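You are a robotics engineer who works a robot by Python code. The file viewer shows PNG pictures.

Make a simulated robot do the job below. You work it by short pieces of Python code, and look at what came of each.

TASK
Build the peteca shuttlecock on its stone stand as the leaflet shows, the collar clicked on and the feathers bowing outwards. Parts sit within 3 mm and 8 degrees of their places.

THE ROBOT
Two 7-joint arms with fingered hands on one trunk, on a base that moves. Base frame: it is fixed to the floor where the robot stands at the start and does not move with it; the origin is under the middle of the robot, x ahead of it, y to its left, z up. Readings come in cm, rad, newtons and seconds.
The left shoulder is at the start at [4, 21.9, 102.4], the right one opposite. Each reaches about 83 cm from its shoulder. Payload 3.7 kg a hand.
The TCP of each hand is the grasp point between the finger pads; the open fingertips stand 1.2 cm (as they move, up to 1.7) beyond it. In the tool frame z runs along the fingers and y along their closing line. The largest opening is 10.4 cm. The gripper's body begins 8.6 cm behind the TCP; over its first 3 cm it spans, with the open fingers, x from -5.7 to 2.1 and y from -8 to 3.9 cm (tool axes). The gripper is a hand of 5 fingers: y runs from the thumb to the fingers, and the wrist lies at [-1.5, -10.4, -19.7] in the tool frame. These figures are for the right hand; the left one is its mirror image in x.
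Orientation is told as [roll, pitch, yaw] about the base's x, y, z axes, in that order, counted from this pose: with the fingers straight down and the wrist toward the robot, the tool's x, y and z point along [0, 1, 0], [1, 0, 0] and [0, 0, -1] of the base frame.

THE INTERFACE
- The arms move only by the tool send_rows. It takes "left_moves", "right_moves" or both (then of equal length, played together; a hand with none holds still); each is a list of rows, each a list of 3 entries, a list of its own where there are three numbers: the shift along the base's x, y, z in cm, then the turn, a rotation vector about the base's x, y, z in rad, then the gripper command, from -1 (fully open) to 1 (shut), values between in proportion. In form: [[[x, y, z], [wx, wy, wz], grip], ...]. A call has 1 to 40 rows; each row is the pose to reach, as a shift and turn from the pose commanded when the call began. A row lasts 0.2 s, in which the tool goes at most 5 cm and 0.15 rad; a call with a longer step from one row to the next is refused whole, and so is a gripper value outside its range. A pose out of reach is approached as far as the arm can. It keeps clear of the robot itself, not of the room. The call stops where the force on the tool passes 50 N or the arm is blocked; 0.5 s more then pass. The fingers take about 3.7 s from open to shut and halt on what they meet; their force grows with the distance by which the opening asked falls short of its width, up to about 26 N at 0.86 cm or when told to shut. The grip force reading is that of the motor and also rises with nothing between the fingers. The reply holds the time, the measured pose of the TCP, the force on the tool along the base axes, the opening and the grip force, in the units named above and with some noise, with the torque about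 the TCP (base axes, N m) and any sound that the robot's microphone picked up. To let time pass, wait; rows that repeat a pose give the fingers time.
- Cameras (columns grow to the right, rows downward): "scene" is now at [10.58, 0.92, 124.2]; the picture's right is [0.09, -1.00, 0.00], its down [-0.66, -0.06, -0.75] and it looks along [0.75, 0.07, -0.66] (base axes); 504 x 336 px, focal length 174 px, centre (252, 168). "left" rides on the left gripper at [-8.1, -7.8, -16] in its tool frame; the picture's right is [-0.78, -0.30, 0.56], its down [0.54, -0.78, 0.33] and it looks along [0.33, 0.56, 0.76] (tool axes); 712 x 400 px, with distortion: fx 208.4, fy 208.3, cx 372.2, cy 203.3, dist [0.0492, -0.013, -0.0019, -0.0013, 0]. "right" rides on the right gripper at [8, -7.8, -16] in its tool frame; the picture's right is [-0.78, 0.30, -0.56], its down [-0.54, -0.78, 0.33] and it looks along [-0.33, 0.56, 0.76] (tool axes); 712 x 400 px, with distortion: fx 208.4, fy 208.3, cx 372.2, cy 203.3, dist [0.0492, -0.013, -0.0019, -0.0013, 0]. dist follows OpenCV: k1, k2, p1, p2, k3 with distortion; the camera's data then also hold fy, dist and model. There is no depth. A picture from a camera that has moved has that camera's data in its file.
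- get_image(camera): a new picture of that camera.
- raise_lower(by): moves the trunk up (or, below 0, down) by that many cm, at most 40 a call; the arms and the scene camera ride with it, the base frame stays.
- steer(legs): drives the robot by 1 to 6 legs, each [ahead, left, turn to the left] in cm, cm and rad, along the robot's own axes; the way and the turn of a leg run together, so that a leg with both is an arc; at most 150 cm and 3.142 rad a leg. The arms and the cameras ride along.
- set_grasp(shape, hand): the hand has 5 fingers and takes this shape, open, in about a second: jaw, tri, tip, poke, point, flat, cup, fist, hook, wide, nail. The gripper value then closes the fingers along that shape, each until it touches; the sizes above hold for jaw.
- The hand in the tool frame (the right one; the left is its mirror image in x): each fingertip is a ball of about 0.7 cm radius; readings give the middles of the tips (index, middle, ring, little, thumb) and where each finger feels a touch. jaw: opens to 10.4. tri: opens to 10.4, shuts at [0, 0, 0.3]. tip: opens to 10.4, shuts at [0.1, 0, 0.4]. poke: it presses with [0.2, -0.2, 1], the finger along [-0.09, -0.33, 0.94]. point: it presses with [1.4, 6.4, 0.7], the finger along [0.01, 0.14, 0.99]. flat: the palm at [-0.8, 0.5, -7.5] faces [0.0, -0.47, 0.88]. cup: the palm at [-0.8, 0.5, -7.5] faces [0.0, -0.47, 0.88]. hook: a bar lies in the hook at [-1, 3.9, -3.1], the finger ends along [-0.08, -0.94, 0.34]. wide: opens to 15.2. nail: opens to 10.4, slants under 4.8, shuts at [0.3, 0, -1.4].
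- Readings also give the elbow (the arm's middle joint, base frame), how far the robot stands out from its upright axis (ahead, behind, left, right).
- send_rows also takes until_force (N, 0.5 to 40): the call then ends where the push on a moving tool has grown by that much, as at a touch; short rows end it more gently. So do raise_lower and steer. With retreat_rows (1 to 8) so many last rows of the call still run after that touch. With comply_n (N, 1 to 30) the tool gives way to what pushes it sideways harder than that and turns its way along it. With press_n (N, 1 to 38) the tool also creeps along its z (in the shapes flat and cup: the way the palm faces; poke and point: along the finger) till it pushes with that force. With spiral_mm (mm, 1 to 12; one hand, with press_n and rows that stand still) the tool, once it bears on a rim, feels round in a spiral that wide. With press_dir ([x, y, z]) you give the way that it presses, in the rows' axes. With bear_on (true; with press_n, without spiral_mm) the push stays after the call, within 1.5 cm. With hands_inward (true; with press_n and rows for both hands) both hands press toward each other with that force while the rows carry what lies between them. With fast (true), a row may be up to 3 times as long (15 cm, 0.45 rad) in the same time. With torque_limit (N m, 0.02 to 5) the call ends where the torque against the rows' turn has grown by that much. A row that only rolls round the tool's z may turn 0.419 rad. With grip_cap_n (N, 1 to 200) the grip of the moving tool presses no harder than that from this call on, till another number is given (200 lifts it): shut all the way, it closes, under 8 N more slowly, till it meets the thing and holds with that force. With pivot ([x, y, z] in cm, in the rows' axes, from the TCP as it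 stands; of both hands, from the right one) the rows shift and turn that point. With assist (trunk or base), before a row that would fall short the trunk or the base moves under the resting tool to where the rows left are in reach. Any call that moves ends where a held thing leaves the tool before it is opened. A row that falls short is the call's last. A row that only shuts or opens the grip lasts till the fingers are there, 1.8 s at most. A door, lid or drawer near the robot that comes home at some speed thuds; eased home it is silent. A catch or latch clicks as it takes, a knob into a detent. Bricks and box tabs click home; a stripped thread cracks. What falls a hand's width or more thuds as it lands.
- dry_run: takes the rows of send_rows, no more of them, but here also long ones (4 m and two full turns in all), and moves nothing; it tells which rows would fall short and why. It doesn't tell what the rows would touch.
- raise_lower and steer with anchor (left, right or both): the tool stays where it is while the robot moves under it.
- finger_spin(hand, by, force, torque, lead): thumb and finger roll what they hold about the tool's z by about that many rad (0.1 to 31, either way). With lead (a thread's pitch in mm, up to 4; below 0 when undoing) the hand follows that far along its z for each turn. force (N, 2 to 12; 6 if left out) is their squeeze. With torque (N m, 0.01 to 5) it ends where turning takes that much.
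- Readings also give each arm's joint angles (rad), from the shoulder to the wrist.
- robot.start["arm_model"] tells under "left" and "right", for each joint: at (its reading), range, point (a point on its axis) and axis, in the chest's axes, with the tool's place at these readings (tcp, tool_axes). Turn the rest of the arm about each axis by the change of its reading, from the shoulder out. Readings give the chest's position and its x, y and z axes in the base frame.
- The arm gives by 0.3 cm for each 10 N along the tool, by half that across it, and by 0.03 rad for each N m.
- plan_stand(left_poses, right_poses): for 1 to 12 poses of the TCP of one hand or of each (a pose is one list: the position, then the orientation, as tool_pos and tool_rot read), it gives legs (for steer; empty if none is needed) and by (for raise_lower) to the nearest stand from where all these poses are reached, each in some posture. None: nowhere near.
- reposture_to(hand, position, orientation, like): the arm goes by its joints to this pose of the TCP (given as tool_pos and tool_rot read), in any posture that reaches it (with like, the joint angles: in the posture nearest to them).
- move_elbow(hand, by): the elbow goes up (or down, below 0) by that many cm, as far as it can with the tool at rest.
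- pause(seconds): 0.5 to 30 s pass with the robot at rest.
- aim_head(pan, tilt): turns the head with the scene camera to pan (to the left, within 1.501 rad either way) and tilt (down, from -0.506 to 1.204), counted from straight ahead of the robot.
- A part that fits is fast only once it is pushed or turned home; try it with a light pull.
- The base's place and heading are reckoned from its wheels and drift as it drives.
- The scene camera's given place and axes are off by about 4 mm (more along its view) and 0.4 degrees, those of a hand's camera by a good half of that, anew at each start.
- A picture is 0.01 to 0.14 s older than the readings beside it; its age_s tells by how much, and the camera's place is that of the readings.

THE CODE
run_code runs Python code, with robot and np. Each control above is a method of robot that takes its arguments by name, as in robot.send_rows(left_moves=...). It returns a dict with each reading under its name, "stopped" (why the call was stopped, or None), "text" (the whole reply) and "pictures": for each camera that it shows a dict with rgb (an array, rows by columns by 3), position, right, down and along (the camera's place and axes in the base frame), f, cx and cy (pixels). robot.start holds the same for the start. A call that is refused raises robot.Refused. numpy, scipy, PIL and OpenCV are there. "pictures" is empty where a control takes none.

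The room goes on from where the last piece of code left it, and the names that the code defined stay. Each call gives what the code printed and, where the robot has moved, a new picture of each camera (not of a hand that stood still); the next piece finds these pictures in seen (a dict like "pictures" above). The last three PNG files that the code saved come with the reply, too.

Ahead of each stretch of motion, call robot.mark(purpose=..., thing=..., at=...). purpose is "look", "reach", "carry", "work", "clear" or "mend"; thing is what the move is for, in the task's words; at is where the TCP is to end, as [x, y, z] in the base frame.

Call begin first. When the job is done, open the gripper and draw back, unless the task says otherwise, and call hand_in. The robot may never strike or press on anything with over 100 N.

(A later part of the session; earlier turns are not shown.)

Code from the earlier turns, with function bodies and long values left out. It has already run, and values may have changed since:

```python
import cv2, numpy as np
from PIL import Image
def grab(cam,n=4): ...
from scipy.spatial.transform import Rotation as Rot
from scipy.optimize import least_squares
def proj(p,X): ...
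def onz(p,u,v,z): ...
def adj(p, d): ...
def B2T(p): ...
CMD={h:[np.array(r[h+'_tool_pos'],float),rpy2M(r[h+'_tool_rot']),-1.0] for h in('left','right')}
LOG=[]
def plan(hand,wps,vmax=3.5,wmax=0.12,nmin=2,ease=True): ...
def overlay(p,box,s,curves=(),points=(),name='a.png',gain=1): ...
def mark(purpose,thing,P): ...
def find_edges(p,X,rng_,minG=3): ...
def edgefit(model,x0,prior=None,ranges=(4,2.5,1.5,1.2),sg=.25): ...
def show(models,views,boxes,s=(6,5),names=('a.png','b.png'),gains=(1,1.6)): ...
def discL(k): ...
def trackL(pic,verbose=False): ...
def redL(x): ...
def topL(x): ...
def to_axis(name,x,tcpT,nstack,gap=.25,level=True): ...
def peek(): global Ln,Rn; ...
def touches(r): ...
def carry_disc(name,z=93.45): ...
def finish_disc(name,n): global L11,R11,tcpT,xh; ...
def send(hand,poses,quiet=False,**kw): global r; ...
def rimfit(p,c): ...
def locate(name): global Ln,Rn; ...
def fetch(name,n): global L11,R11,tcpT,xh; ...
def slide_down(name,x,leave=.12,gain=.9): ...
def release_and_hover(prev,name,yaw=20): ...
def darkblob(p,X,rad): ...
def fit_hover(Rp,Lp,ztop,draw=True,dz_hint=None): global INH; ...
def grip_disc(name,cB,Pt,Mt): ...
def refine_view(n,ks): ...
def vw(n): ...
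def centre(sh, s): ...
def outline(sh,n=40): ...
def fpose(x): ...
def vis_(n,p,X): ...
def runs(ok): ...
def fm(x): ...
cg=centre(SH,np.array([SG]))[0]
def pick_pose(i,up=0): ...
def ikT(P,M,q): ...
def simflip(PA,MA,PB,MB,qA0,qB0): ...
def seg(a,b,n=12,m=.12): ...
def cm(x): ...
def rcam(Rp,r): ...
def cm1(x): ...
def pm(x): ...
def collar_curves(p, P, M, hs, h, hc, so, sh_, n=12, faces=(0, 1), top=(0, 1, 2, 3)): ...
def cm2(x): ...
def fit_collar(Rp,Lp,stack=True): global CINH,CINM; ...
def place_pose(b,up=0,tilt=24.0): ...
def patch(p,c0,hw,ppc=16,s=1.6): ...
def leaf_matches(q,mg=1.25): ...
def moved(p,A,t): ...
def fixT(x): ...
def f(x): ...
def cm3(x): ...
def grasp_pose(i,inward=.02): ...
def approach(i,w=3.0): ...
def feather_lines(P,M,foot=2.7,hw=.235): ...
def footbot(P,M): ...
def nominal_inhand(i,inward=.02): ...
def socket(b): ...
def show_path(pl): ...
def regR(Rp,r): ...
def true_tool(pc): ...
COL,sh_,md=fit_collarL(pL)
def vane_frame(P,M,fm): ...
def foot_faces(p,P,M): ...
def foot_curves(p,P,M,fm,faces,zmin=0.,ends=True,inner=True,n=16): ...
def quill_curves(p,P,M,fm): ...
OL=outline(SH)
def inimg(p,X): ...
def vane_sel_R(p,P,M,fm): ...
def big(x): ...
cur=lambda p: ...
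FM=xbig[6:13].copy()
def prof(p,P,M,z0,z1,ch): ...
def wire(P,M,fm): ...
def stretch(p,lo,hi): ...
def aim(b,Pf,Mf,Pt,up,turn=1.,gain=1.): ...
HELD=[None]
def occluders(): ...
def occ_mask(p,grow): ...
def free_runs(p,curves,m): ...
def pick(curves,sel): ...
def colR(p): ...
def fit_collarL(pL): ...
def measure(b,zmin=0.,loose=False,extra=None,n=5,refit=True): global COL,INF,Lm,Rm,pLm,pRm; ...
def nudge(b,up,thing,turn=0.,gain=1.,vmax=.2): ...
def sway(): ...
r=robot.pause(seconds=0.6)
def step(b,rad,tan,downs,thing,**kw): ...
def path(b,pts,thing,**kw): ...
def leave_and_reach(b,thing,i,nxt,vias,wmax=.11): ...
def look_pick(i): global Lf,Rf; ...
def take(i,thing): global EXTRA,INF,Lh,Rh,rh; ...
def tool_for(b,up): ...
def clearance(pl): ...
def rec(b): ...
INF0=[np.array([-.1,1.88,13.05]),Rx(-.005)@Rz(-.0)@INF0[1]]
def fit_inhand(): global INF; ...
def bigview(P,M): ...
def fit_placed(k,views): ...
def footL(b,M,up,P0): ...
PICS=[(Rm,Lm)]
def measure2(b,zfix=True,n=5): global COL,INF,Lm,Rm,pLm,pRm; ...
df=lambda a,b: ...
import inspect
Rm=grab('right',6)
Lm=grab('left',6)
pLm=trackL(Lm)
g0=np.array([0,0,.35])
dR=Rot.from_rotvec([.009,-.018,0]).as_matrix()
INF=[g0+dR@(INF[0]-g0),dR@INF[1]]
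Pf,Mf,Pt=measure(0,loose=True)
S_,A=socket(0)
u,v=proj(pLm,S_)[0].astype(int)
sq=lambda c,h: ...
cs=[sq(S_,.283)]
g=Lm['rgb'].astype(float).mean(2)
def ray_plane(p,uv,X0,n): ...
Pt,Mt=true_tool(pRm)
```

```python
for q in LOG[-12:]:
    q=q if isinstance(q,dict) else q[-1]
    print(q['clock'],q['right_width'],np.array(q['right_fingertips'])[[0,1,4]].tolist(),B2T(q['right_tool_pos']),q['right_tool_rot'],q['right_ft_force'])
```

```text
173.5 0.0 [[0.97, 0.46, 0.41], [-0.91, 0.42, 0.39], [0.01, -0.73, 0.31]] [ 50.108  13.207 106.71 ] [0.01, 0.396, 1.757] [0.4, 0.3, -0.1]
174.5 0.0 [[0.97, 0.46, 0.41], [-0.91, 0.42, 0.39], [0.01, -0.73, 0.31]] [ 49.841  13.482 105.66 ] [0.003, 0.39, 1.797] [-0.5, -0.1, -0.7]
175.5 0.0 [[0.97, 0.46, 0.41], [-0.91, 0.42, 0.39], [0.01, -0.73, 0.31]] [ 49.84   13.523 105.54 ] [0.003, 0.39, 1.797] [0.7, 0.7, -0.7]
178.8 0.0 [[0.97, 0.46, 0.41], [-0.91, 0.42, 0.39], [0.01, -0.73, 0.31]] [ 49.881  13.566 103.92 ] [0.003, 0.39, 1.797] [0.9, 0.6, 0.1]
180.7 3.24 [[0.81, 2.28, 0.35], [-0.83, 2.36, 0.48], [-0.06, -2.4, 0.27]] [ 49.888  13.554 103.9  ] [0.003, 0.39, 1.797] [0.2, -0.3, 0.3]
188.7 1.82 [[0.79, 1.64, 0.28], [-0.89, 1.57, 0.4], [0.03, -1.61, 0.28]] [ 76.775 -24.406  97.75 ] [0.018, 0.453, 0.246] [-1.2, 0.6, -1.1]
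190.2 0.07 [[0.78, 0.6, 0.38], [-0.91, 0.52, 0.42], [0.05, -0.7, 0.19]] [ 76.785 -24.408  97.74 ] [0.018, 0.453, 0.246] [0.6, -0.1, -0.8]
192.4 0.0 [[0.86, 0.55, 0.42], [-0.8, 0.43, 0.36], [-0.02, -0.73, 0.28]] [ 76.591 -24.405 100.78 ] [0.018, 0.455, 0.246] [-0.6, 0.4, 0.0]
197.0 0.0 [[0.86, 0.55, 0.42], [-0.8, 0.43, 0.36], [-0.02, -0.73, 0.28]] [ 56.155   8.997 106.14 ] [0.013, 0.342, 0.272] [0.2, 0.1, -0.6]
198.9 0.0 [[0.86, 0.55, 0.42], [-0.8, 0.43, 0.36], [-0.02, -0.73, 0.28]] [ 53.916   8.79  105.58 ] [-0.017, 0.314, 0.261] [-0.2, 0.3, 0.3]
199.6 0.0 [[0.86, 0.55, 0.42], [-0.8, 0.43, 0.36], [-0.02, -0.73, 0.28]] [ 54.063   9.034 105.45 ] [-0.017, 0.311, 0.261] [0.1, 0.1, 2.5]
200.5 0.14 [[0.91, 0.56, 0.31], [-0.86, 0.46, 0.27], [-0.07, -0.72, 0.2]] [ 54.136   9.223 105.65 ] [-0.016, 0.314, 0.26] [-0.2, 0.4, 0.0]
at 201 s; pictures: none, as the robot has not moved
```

```python
Pf=S_+A@[-.03,-.43,.22];Mf=A@Rot.from_rotvec([-.058,.01,-.013]).as_matrix()
INF=[Mt.T@(Pf-Pt),Mt.T@Mf];print(INF[0])
P,M=aim(0,Pf,Mf,Pt,.3,turn=.7,gain=1.)
P0,M0,g=CMD['right'];print(A.T@(P-P0))
pl=plan('right',[(P,M,None)],vmax=.06,wmax=.012,ease=False);pl=[(np.r_[p[:2],P[2]],m,g_) for p,m,g_ in pl];print(len(pl))
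mark("carry","green feather",P);send('right',pl)
def view(b,n=6):
    global Rm,Lm,pLm,pRm,Pt,Mt,COL
    Rm=grab('right',n);Lm=grab('left',n);pLm=trackL(Lm);PICS.append((Rm,Lm));q0,_,_=rcam(Rm,r);m=leaf_matches(q0,.75)
    Pt,Mt=true_tool(q0);HELD[0]=(Pt+Mt@INF[0],Mt@INF[1]);selC=free_runs(q0,colR(q0),occ_mask(q0,2));c,_,md=fit_collarL(pLm);HELD[0]=None
    if np.linalg.norm(c[:2]-COL[:2])>.03 or abs(c[3]-COL[3])>.01: print('collar moved',c-COL)
    COL=c;S_,A=socket(b);d=np.zeros(6)
    for rg in(2.5,1.6,1):
        E=[find_edges(p,X,rg) for p,X in pick(colR(adj(q0,d)),selC)]
        def f(d):
            o=[(((proj(p,X)-e)*n).sum(1))[ok]/.3 for (p,X),(e,n,ok) in zip(pick(colR(adj(q0,d)),selC),E)]
            if m: o.append(((proj(adj(q0,d),[a for a,b in m])-[b for a,b in m])/.4).ravel())
            o=np.concatenate(o);return np.r_[np.sign(o)*np.sqrt(np.log1p(o*o)),d/np.r_[[.08]*3,[.0015]*3]]
        d=least_squares(f,d,x_scale='jac').x
    pRm=adj(q0,d);Pt,Mt=true_tool(pRm);P,M=Pt+Mt@INF[0],Mt@INF[1];print('by the hand',A.T@(P-S_),'rot',Rot.from_matrix(A.T@M).as_rotvec(),'cam',d[:3])
    show(b,P,M);return P,M,Pt
def show(b,P,M):
    S_,A=socket(b);u,v=proj(pLm,S_)[0].astype(int);u2,v2=proj(pRm,S_+[0,0,.5])[0].astype(int)
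    cs=[np.array([S_+A@[a*.283,c*.283,0] for a,c in[(1,1),(1,-1),(-1,-1),(-1,1),(1,1)]])]
    bl=(u-18,v-24,u+18,v+10);br=(u2-18,v2-17,u2+18,v2+17);fc=lambda p:cs+[X for q,X in foot_curves(p,P,M,FM,foot_faces(p,P,M))]
    Image.fromarray(np.vstack([np.hstack([overlay(pLm,bl,16,name=None,gain=1.4),overlay(pRm,br,16,name=None)]),np.hstack([overlay(pLm,bl,16,fc(pLm),name=None,gain=1.4),overlay(pRm,br,16,fc(pRm),name=None)])])).save('a.png')
Pf,Mf,Pt=view(0)
```

```text
[-0.25   0.839 13.088]
[-0.064 -0.058  0.122]
4
stopped None | T [ 54.     9.23 105.89] err [-0.29 -0.03  0.12] [ 0.001  0.005 -0.004] F [0.4 0.3 0.4] w 0.15 gf 10.2 q [2.149, 0.656, -1.873, 1.991, -1.477, 1.504, -1.351]
    right_fingertips: [[0.91, 0.56, 0.31], [-0.86, 0.46, 0.27], [-2.48, -0.39, -6.56], [-3.63, -0.6, -7.08], [-0.07, -0.72, 0.2]]
    right_touch: [[0.87, 0.15, 0.23], [-0.7, 0.07, 0.25], -, -, [0.06, -0.22, 0.18]]
    right joints allow a turn about the tool's z of: [4.887, -1.396]
    chest position: [11.83, -0.03, 116.4]
by the hand [0.008 0.005 0.314] rot [-0.017 -0.    -0.005] cam [0.046 0.084 0.033]
at 202 s; pictures: scene, a.png
```

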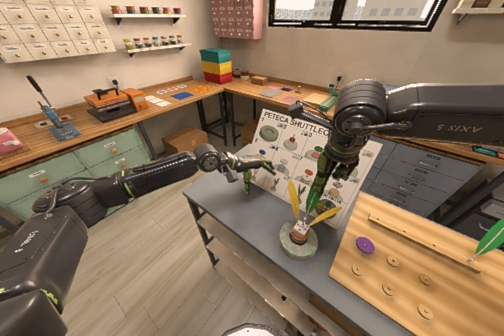

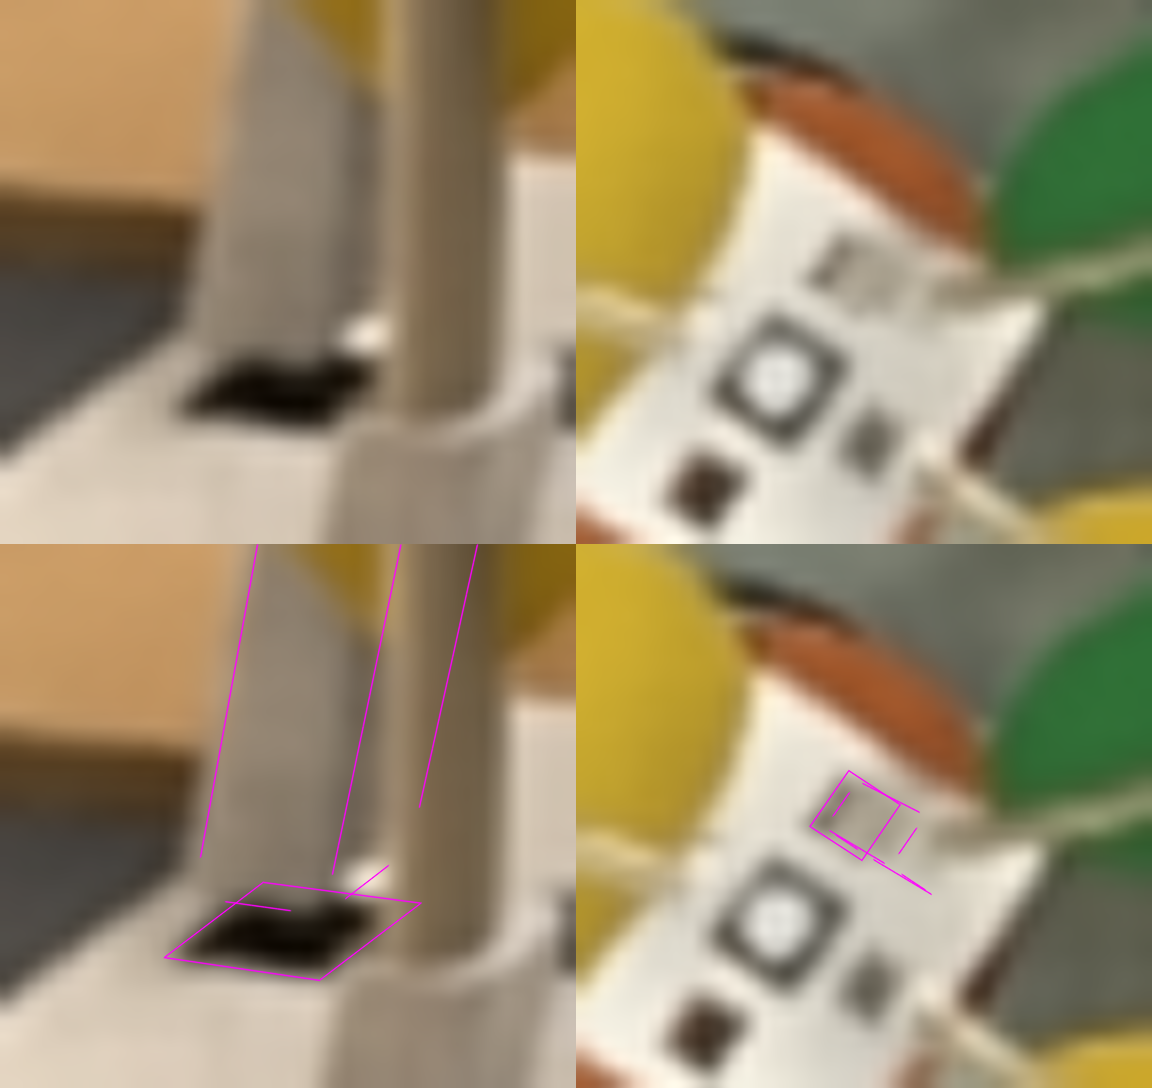

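```python
from scipy.ndimage import map_coordinates
S_,A=socket(0)
for up in(.25,.31,.37): o=footL(0,Mf,up,Pf)
def prof(p,Xs):
    g=(p['rgb'].astype(float)/255).mean(2);uv=proj(p,Xs)-.5;return map_coordinates(g,[uv[:,1],uv[:,0]],order=3)
ts=np.arange(-.6,.61,.1)
print(ts)
print('tan profile',np.mean([prof(pRm,np.array([S_+A@[a,t,0] for t in ts])) for a in(-.1,0,.1)],0))
print('rad profile',np.mean([prof(pRm,np.array([S_+A@[t,a,0] for t in ts])) for a in(-.1,0)],0))
S2,_=socket(180)
print('empty tan',np.mean([prof(pRm,np.array([S2+A@[a,t,0] for t in ts])) for a in(-.1,0,.1)],0))
print('empty rad',np.mean([prof(pRm,np.array([S2+A@[t,a,0] for t in ts])) for a in(-.1,0,.1)],0))
keep=[INF[0].copy(),INF[1].copy()];Pq,Mq,_=measure(0,loose=True);INFq=INF;INF=keep
```

```text
0.25 [ 0.069 -0.069] 0.35 22
0.25 [ 0.071 -0.068] 0.33 23
0.25 [ 0.074 -0.071] 0.33 28
0.31 [0.03  0.003] 0.3 22
0.31 [0.03  0.003] 0.33 23
0.31 [0.03  0.003] 0.37 27
0.37 [-0.007  0.074] 0.37 22
0.37 [-0.01   0.075] 0.26 23
0.37 [0.007 0.075] 0.37 27
[-0.6 -0.5 -0.4 -0.3 -0.2 -0.1 -0.   0.1  0.2  0.3  0.4  0.5  0.6]
tan profile [0.723 0.689 0.635 0.61  0.619 0.633 0.618 0.557 0.509 0.62  0.796 0.867 0.87 ]
rad profile [0.653 0.796 0.802 0.714 0.649 0.635 0.623 0.618 0.619 0.675 0.732 0.691 0.536]
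empty tan [0.908 0.918 0.88  0.665 0.373 0.24  0.233 0.28  0.443 0.696 0.868 0.908 0.899]
empty rad [0.741 0.923 0.946 0.769 0.448 0.267 0.242 0.245 0.345 0.602 0.841 0.897 0.714]
foot-socket (rad,tan,up) [ 0.075 -0.053 -0.069] rot [-0.021  0.004 -0.051] | in hand [-0.324  0.999 13.417] change [-0.179  0.214  0.324  0.004  0.011  0.046] cam [0.033 0.081 0.05 ] med 0.11 126
at 202 s; pictures: a.png
```

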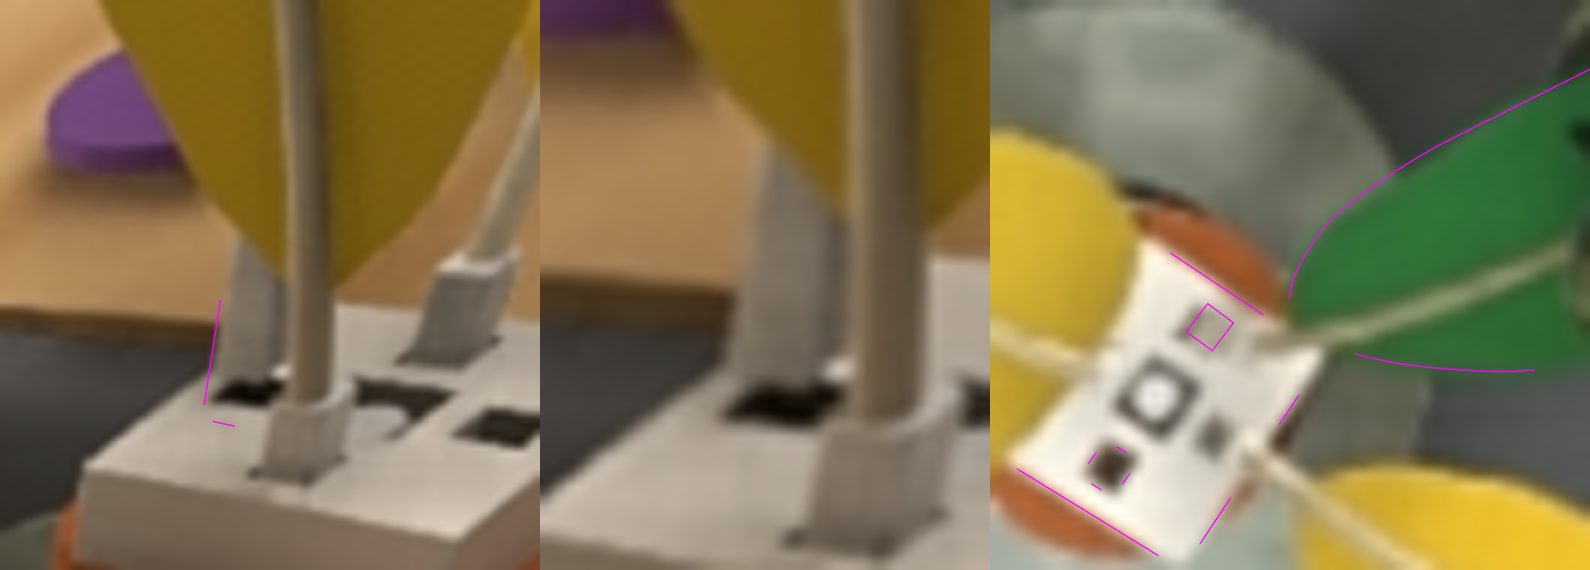

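```python
Pf=S_+A@[.015,.035,.335];INF=[Mt.T@(Pf-Pt),Mt.T@Mf]
step(0,-.015,-.03,[.1,.19,.26],"green feather",until_force=3)
Pf,Mf,Pt=view(0);S_,A=socket(0);h=(Pf-S_)[2]
for up in(h-.05,h,h+.05): o=footL(0,Mf,round(up,3),Pf)
print('tan profile',np.mean([prof(pRm,np.array([S_+A@[a,t,0] for t in ts])) for a in(-.1,0,.1)],0))
print('rad profile',np.mean([prof(pRm,np.array([S_+A@[t,a,0] for t in ts])) for a in(-.1,0)],0))
```

```text
stopped None | T [ 53.92   9.15 105.44] err [-0.35 -0.09 -0.07] [ 0.001  0.008 -0.003] F [-0.4  0.8 -0.8] w 0.19 gf 10.2 q [2.145, 0.658, -1.874, 1.998, -1.48, 1.501, -1.344]
    right_fingertips: [[0.73, 0.58, 0.33], [-1.01, 0.35, 0.27], [-2.48, -0.39, -6.56], [-3.63, -0.6, -7.08], [-0.07, -0.72, 0.2]]
    right_touch: [[0.9, 0.16, 0.25], [-0.9, 0.01, 0.27], -, -, [-0.11, -0.24, 0.18]]
    right joints allow a turn about the tool's z of: [4.887, -1.396]
    chest position: [11.84, -0.03, 116.39]
by the hand [-0.082 -0.078  0.084] rot [-0.017  0.001 -0.003] cam [ 0.079  0.118 -0.042]
0.034 [-0.25   0.067] 0.17 11
0.034 [-0.248  0.059] 0.18 13
0.034 [-0.099  0.066] 0.13 14
0.084 [-0.281  0.122] 0.13 11
0.084 [-0.285  0.117] 0.25 12
0.084 [-0.124  0.127] 0.07 12
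0.134 [-0.31   0.181] 0.15 11
0.134 [-0.313  0.176] 0.16 11
0.134 [-0.173  0.186] 0.11 14
tan profile [0.819 0.762 0.709 0.612 0.485 0.439 0.399 0.313 0.369 0.634 0.861 0.918 0.909]
rad profile [0.519 0.606 0.639 0.626 0.576 0.503 0.409 0.345 0.438 0.675 0.855 0.857 0.662]
at 203 s; pictures: scene, a.png
```

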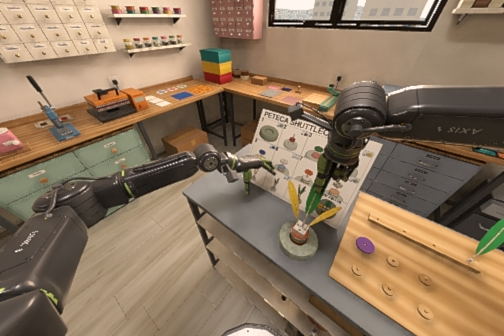

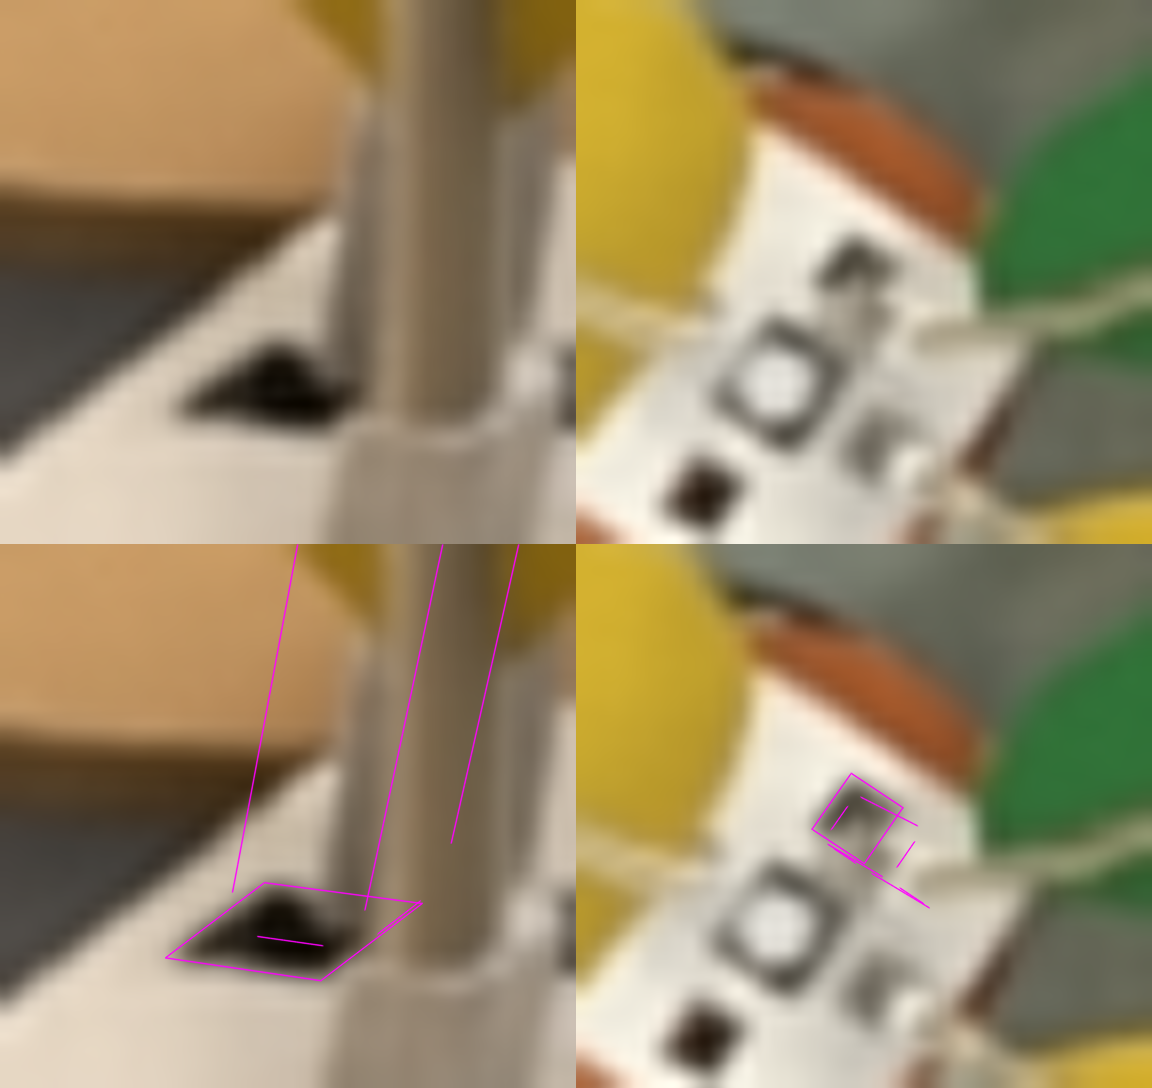

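```python
ims=[]
def fing(q): return (q['clock'],q['right_width'],q['right_grasp_force'],np.array(q['right_fingertips'])[[0,1,4]].tolist(),q['right_ft_force'])
for k in range(3):
    r=robot.pause(seconds=1.0);LOG.append(r);print(fing(r),[l for l in r['text'].split('\n') if 'touch' in l])
    a=grab('right',3);b_=grab('left',3)
    ims.append(np.hstack([overlay(b_,(u-18,v-24,u+22,v+10),10,name=None,gain=1.4),overlay(a,(300,212,420,280),5,name=None)]))
Image.fromarray(np.vstack(ims)).save('a.png')
Image.fromarray(np.vstack([overlay(PICS[k][0],(310,205,430,275),9,name=None,gain=1.5) for k in(-2,-1)])).save('b.png')
```

```text
(203.5, 0.19, 9.9, [[0.73, 0.58, 0.33], [-1.01, 0.35, 0.27], [-0.07, -0.72, 0.2]], [0.2, 0.6, 0.4]) ['right_touch: [[0.95, 0.2, 0.32], [-1.01, -0.12, 0.25], -, -, [-0.17, -0.21, 0.18]]']
(204.5, 0.19, 9.6, [[0.73, 0.58, 0.33], [-1.01, 0.35, 0.27], [-0.07, -0.72, 0.2]], [0.2, 0.7, 0.2]) ['right_touch: [[0.88, 0.18, 0.37], [-0.9, -0.05, 0.28], -, -, [-0.14, -0.18, 0.15]]']
(205.5, 0.13, 10.0, [[0.77, 0.63, 0.43], [-1.01, 0.35, 0.27], [-0.14, -0.69, 0.25]], [-0.8, -0.1, 0.6]) ['right_touch: [[0.91, 0.06, 0.35], [-0.88, -0.14, 0.32], -, -, [-0.08, -0.11, 0.17]]']
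at 206 s; pictures: scene, a.png, b.png
```

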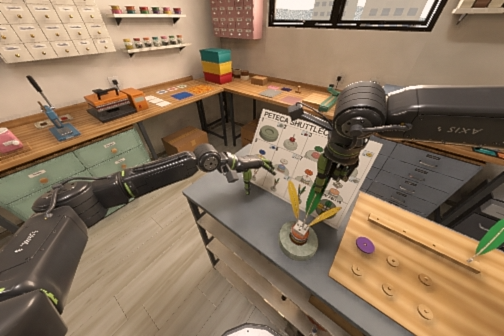

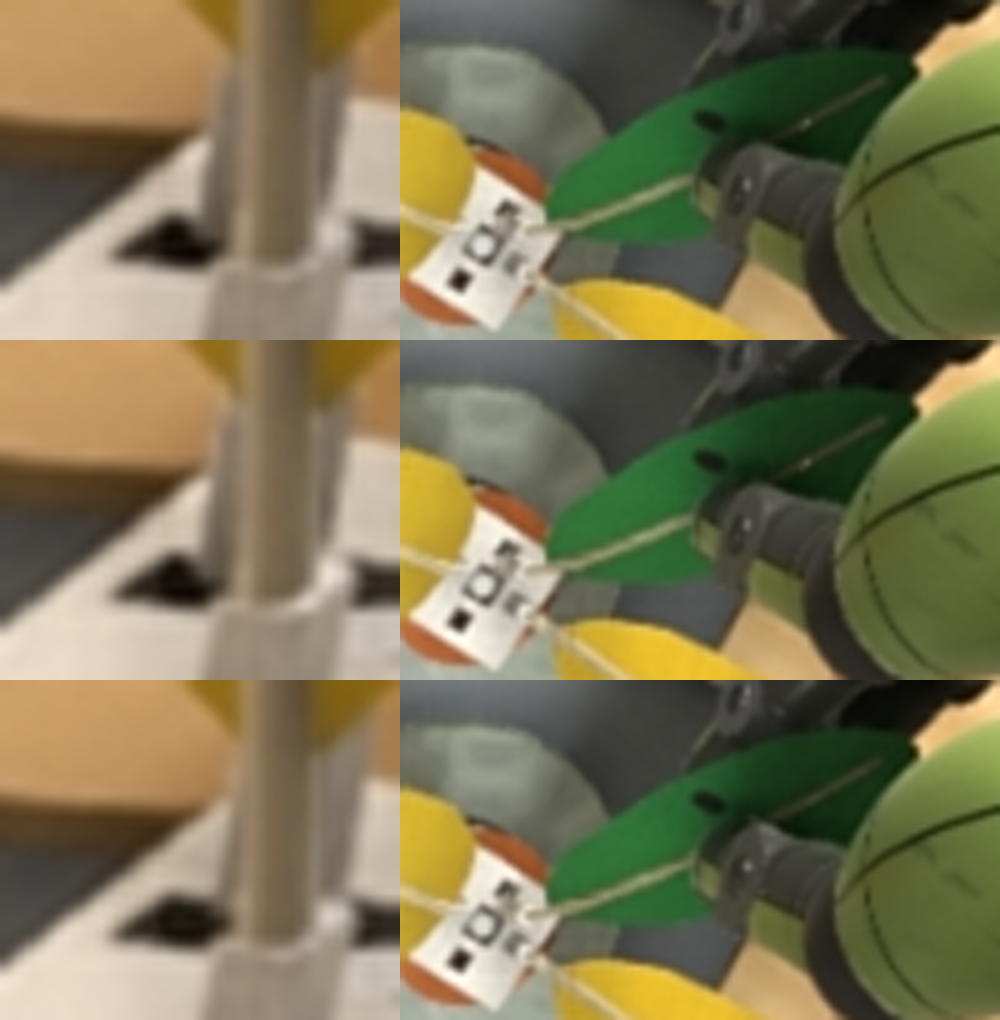

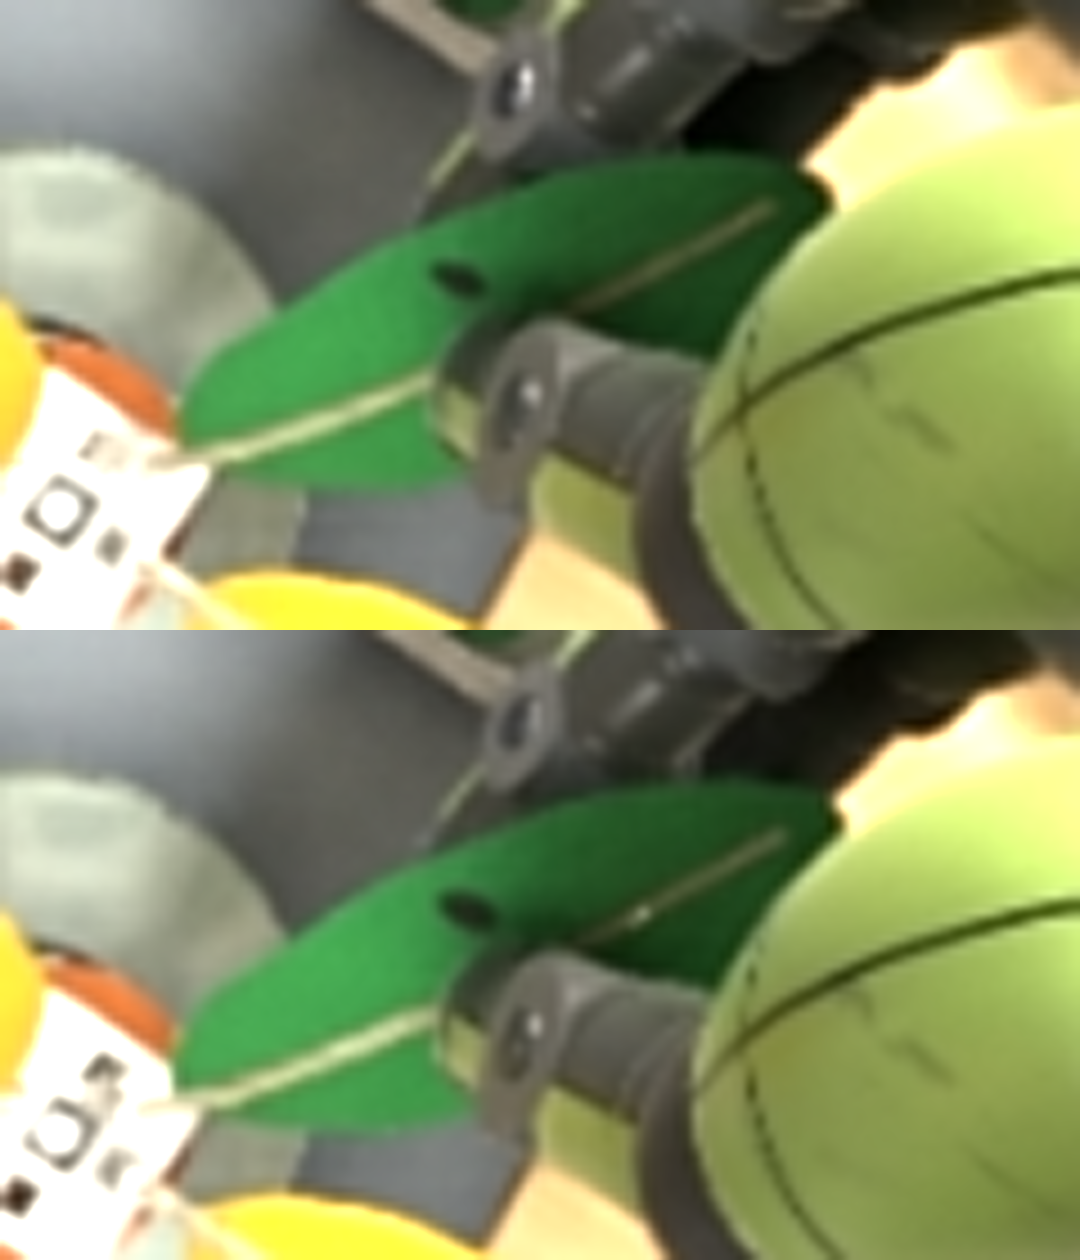

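```python
def vanefit(pic,rr,init,name=None,pr=(.1,.1,.05,.05,.05,.1)):
    """feather pose in the tool from the right camera's vane outline and quill"""
    q0,_,_=rcam(pic,rr);Pt,Mt=true_tool(q0);g0=np.array([0,0,.35])
    def ps(x):
        dR=Rot.from_rotvec(x[3:6]).as_matrix();return g0+dR@(init[0]-g0)+x[:3],dR@init[1]
    P,M=Pt+Mt@init[0],Mt@init[1];sR=vane_sel_R(q0,P,M,FM)
    def m(x):
        ph,mh=ps(x);P,M=Pt+Mt@ph,Mt@mh;Pv,Mv=vane_frame(P,M,FM);X=OL@Mv.T+Pv
        return [(q0,X[j]) for j in sR]
    x,sd,md,n=edgefit(m,np.zeros(6),prior=np.array(pr),ranges=(4,3,2.2,1.6,1.2,1))
    ph,mh=ps(x);print('foot in tool',ph,'rot vs nominal',Rot.from_matrix(mh@INF0[1].T).as_rotvec(),'shift',x[:3],'sd',sd,round(md,2),n)
    P,M=Pt+Mt@ph,Mt@mh
    return [ph,mh],overlay(q0,(310,205,430,275),8,[X for q,X in m(x)]+wire(P,M,FM),name=None)
print(cg,INF0)
ims=[]
for pic in(PICS[-2][0],PICS[-1][0],a):
    o,im=vanefit(pic,r,INF);ims.append(im)
Image.fromarray(np.vstack(ims)).save('b.png')
```

```text
[3.796 0.    9.988] [array([-0.1 ,  1.88, 13.05]), array([[-0.067,  0.998,  0.013],
       [ 0.927,  0.067, -0.369],
       [-0.369, -0.012, -0.929]])]
foot in tool [-0.293  0.886 13.064] rot vs nominal [ 0.073 -0.022  0.035] shift [ 0.017 -0.019  0.005] sd [0.052 0.04  0.048 0.004 0.008 0.022] 0.11 47
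foot in tool [-0.267  0.6   13.081] rot vs nominal [ 0.093 -0.019  0.026] shift [-0.01  -0.049  0.004] sd [0.053 0.044 0.049 0.004 0.008 0.021] 0.11 47
foot in tool [-0.303  0.531 13.081] rot vs nominal [ 0.098 -0.019  0.029] shift [-0.046 -0.049  0.001] sd [0.054 0.045 0.049 0.004 0.008 0.021] 0.12 48
at 206 s; pictures: b.png
```

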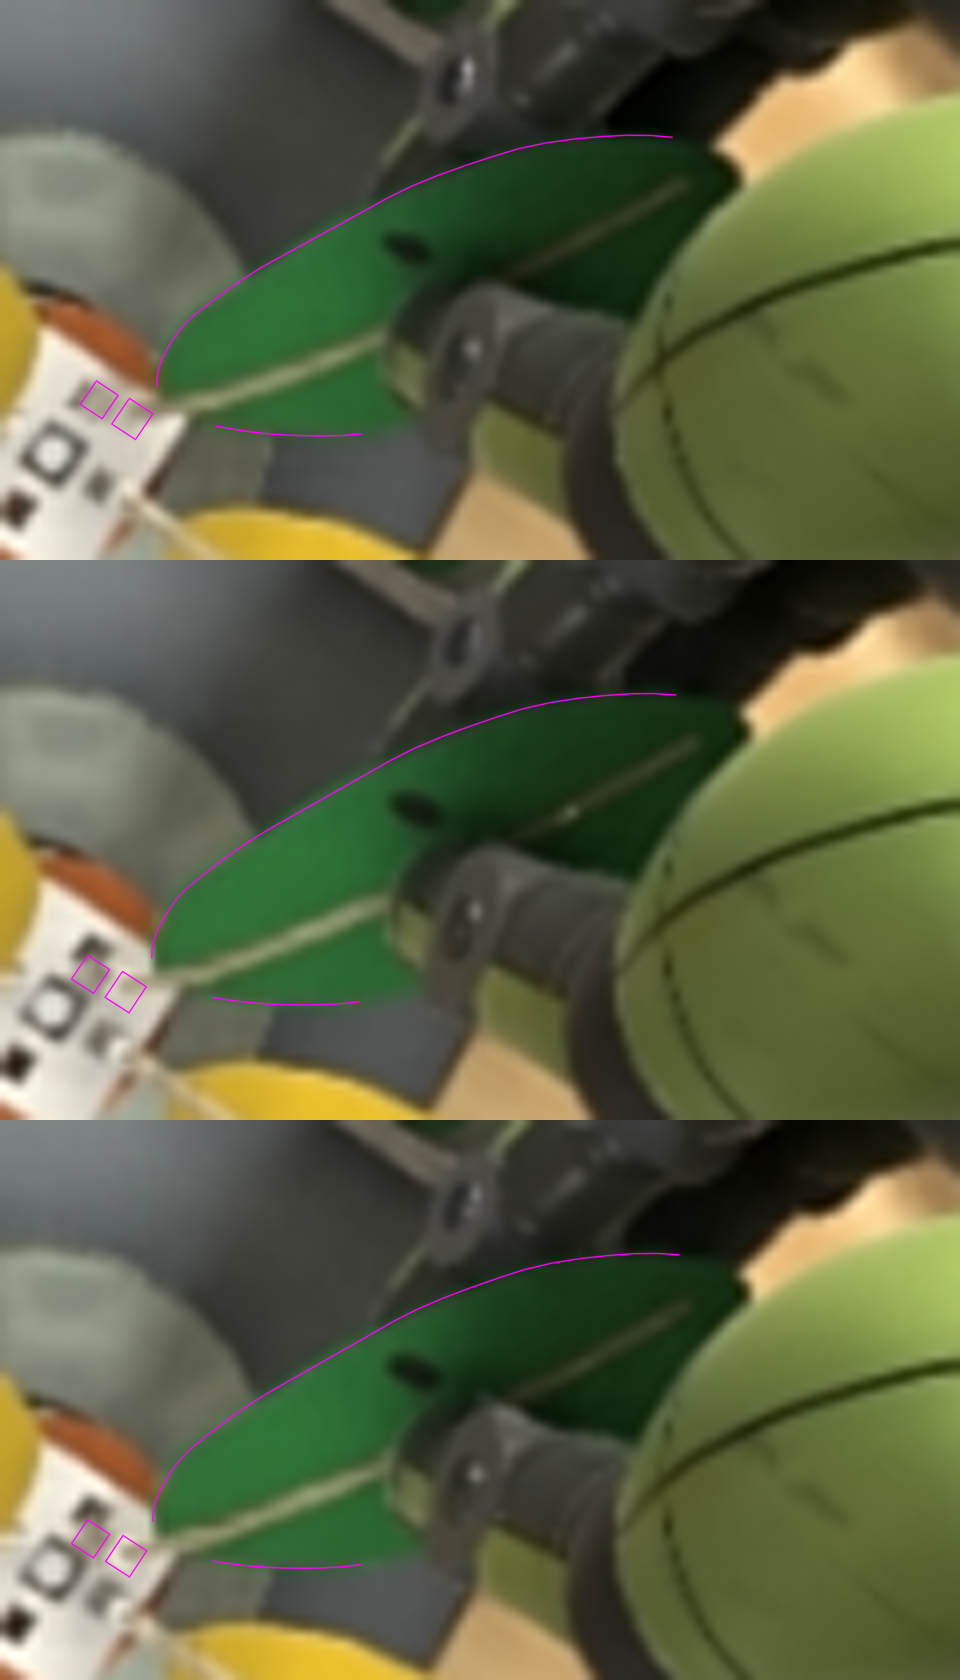

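```python
ref,_=vanefit(PICS[-2][0],r,INF);DV=(INF[0]-ref[0],ref[1].T@INF[1]);print(DV[0])
VF=ref
def inhand(pic):
    global INF,VF
    for k in range(2): VF,_=vanefit(pic,r,VF,pr=(.05,.05,.01,.05,.05,.02))
    INF=[VF[0]+DV[0],VF[1]@DV[1]]
inhand(grab('right',6));Pf,Mf,Pt=view(0);S_,A=socket(0);h=(Pf-S_)[2]
for up in(h-.05,h,h+.05): o=footL(0,Mf,round(up,3),Pf)
```

```text
foot in tool [-0.293  0.886 13.064] rot vs nominal [ 0.073 -0.022  0.035] shift [ 0.017 -0.019  0.005] sd [0.052 0.04  0.048 0.004 0.008 0.022] 0.11 47
[ 0.073 -0.044  0.001]
foot in tool [-0.298  0.522 13.085] rot vs nominal [ 0.1   -0.018  0.028] shift [-0.07  -0.022  0.   ] sd [0.044 0.037 0.01  0.004 0.007 0.016] 0.14 48
foot in tool [-0.299  0.529 13.085] rot vs nominal [ 0.099 -0.018  0.028] shift [ 0.004 -0.004  0.   ] sd [0.03  0.025 0.01  0.003 0.005 0.013] 0.13 48
by the hand [-0.413 -0.116  0.182] rot [-0.014  0.028  0.004] cam [ 0.081  0.115 -0.041]
0.132 [-2.319  3.576] 0.0 1
0.132 [ 3.003 -6.977] nan 0
0.132 [-0.284 -0.175] nan 0
0.182 [ 0.066 -1.088] 0.06 6
0.182 [  4.725 -10.479] nan 0
0.182 [-0.313 -0.116] nan 0
0.232 [ 2.632 -6.377] nan 0
0.232 [  4.664 -10.358] nan 0
0.232 [-0.343 -0.056] nan 0
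at 206 s; pictures: a.png
```

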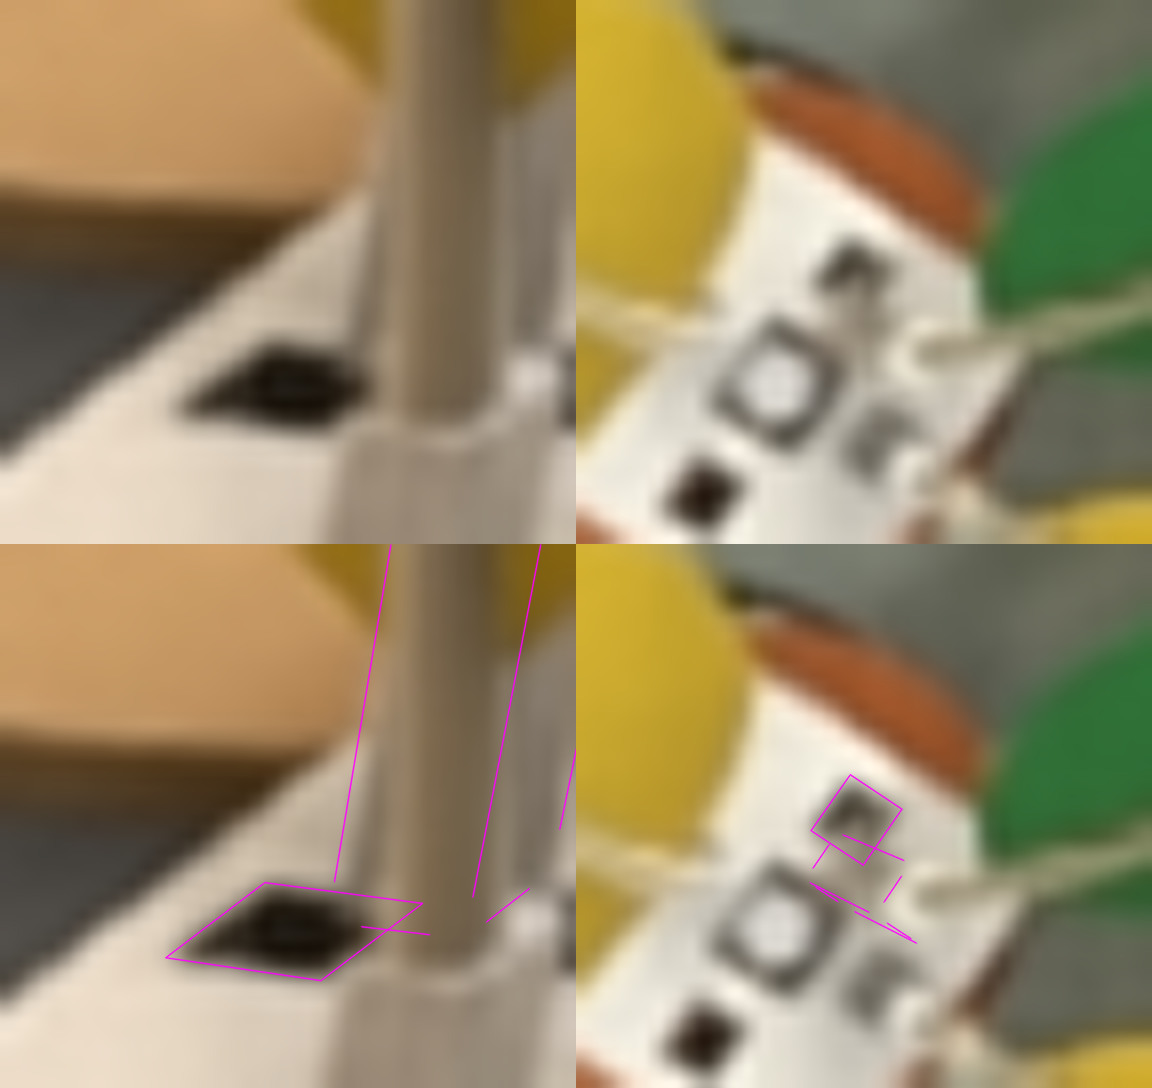

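```python
Pf=Pf+A@[-.04,-.01,0]
P,M=aim(0,Pf,Mf,Pt,.2,turn=.8,gain=1.);P0,M0,g=CMD['right'];print(A.T@(P-P0))
pl=plan('right',[(P,M,None)],vmax=.07,wmax=.012,ease=False);print(len(pl))
mark("carry","green feather",P);send('right',pl)
def check(b):
    global Pf,Mf,Pt,S_,A
    inhand(grab('right',6));Pf,Mf,Pt=view(b);S_,A=socket(b);h=(Pf-S_)[2]
    try:
        for up in(h-.05,h+.05): o=footL(b,Mf,round(up,3),Pf)
    except Exception as e: print(e)
    print('tan profile',np.mean([prof(pRm,np.array([S_+A@[a,t,0] for t in ts])) for a in(-.1,0,.1)],0))
    print('rad profile',np.mean([prof(pRm,np.array([S_+A@[t,a,0] for t in ts])) for a in(-.1,0)],0))
check(0)
```

```text
[ 0.171 -0.024  0.094]
3
stopped None | T [ 54.11   9.06 105.74] err [-0.34 -0.14  0.13] [ 0.004  0.014 -0.009] F [ 0.4 -0.2 -0.1] w 0.13 gf 10.2 q [2.15, 0.665, -1.874, 2.014, -1.497, 1.497, -1.325]
    right_fingertips: [[0.77, 0.63, 0.43], [-1.01, 0.35, 0.27], [-2.48, -0.39, -6.56], [-3.63, -0.6, -7.08], [-0.14, -0.69, 0.25]]
    right_touch: [[0.82, 0.06, 0.33], [-0.88, -0.05, 0.31], -, -, [-0.02, -0.23, 0.21]]
    right joints allow a turn about the tool's z of: [4.887, -1.396]
    chest position: [11.84, -0.03, 116.4]
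foot in tool [-0.294  0.508 13.086] rot vs nominal [ 0.1   -0.018  0.022] shift [ 0.001 -0.004  0.   ] sd [0.03  0.026 0.01  0.004 0.005 0.014] 0.11 48
foot in tool [-0.292  0.5   13.086] rot vs nominal [ 0.101 -0.019  0.02 ] shift [ 0.005 -0.004  0.   ] sd [0.031 0.027 0.01  0.004 0.005 0.013] 0.11 48
by the hand [-0.126  0.064  0.216] rot [0.002 0.014 0.003] cam [-0.031  0.144  0.072]
0.166 [-11.035  20.128] nan 0
0.166 [-0.066 -0.029] 0.12 20
0.166 [-0.364  0.529] 0.13 11
0.266 [-11.007  20.084] nan 0
0.266 [-0.129  0.088] 0.09 21
0.266 [-0.44   0.666] 0.13 12
tan profile [0.806 0.786 0.703 0.642 0.633 0.658 0.673 0.624 0.56  0.641 0.807 0.876 0.878]
rad profile [0.622 0.782 0.743 0.659 0.649 0.675 0.672 0.648 0.62  0.683 0.797 0.78  0.607]
at 206 s; pictures: scene, a.png
```

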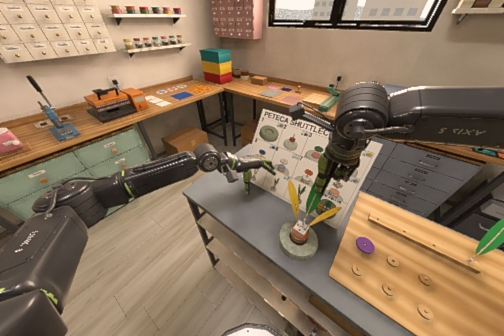

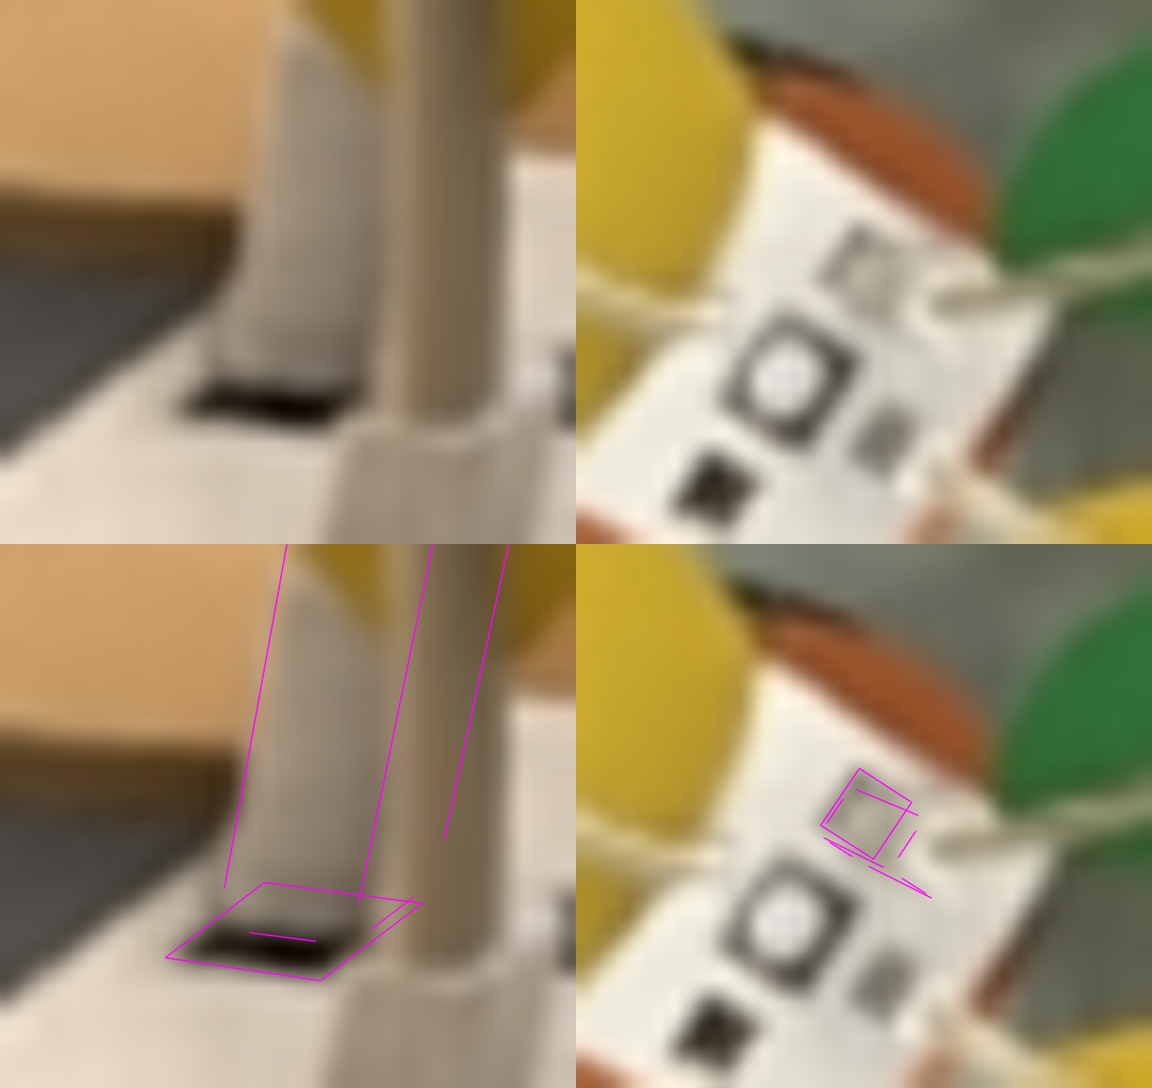

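```python
step(0,.09,0.,[.05,.1,.14],"green feather");check(0)
```

```text
stopped None | T [ 54.08   9.13 105.57] err [-0.45 -0.07  0.1 ] [ 0.004  0.014 -0.009] F [-0.2 -0.3 -0.1] w 0.1 gf 10.0 q [2.147, 0.665, -1.876, 2.011, -1.501, 1.496, -1.326]
    right_fingertips: [[0.77, 0.63, 0.43], [-0.96, 0.44, 0.38], [-2.48, -0.39, -6.56], [-3.63, -0.6, -7.08], [-0.14, -0.69, 0.25]]
    right_touch: [[0.87, 0.13, 0.3], [-0.89, -0.11, 0.33], -, -, [-0.13, -0.31, 0.18]]
    right joints allow a turn about the tool's z of: [4.887, -1.396]
    chest position: [11.84, -0.03, 116.4]
foot in tool [-0.324  0.51  13.085] rot vs nominal [ 0.099 -0.022  0.02 ] shift [ 0.003 -0.009  0.   ] sd [0.029 0.024 0.01  0.003 0.005 0.013] 0.12 48
foot in tool [-0.333  0.514 13.085] rot vs nominal [ 0.099 -0.022  0.02 ] shift [ 0.004 -0.001  0.   ] sd [0.03  0.024 0.01  0.003 0.005 0.013] 0.13 48
by the hand [0.029 0.075 0.09 ] rot [-0.001  0.012  0.004] cam [0.081 0.044 0.11 ]
0.04 [-0.037  0.125] 0.27 25
0.04 [-0.032  0.125] 0.25 32
0.04 [-0.036  0.133] 0.29 43
0.14 [-0.105  0.24 ] 0.32 25
0.14 [-0.096  0.24 ] 0.29 32
0.14 [-0.094  0.248] 0.25 43
tan profile [0.827 0.833 0.772 0.691 0.668 0.671 0.667 0.645 0.64  0.702 0.802 0.853 0.858]
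rad profile [0.613 0.764 0.741 0.638 0.606 0.65  0.678 0.679 0.691 0.735 0.737 0.649 0.52 ]
at 207 s; pictures: scene, a.png
```

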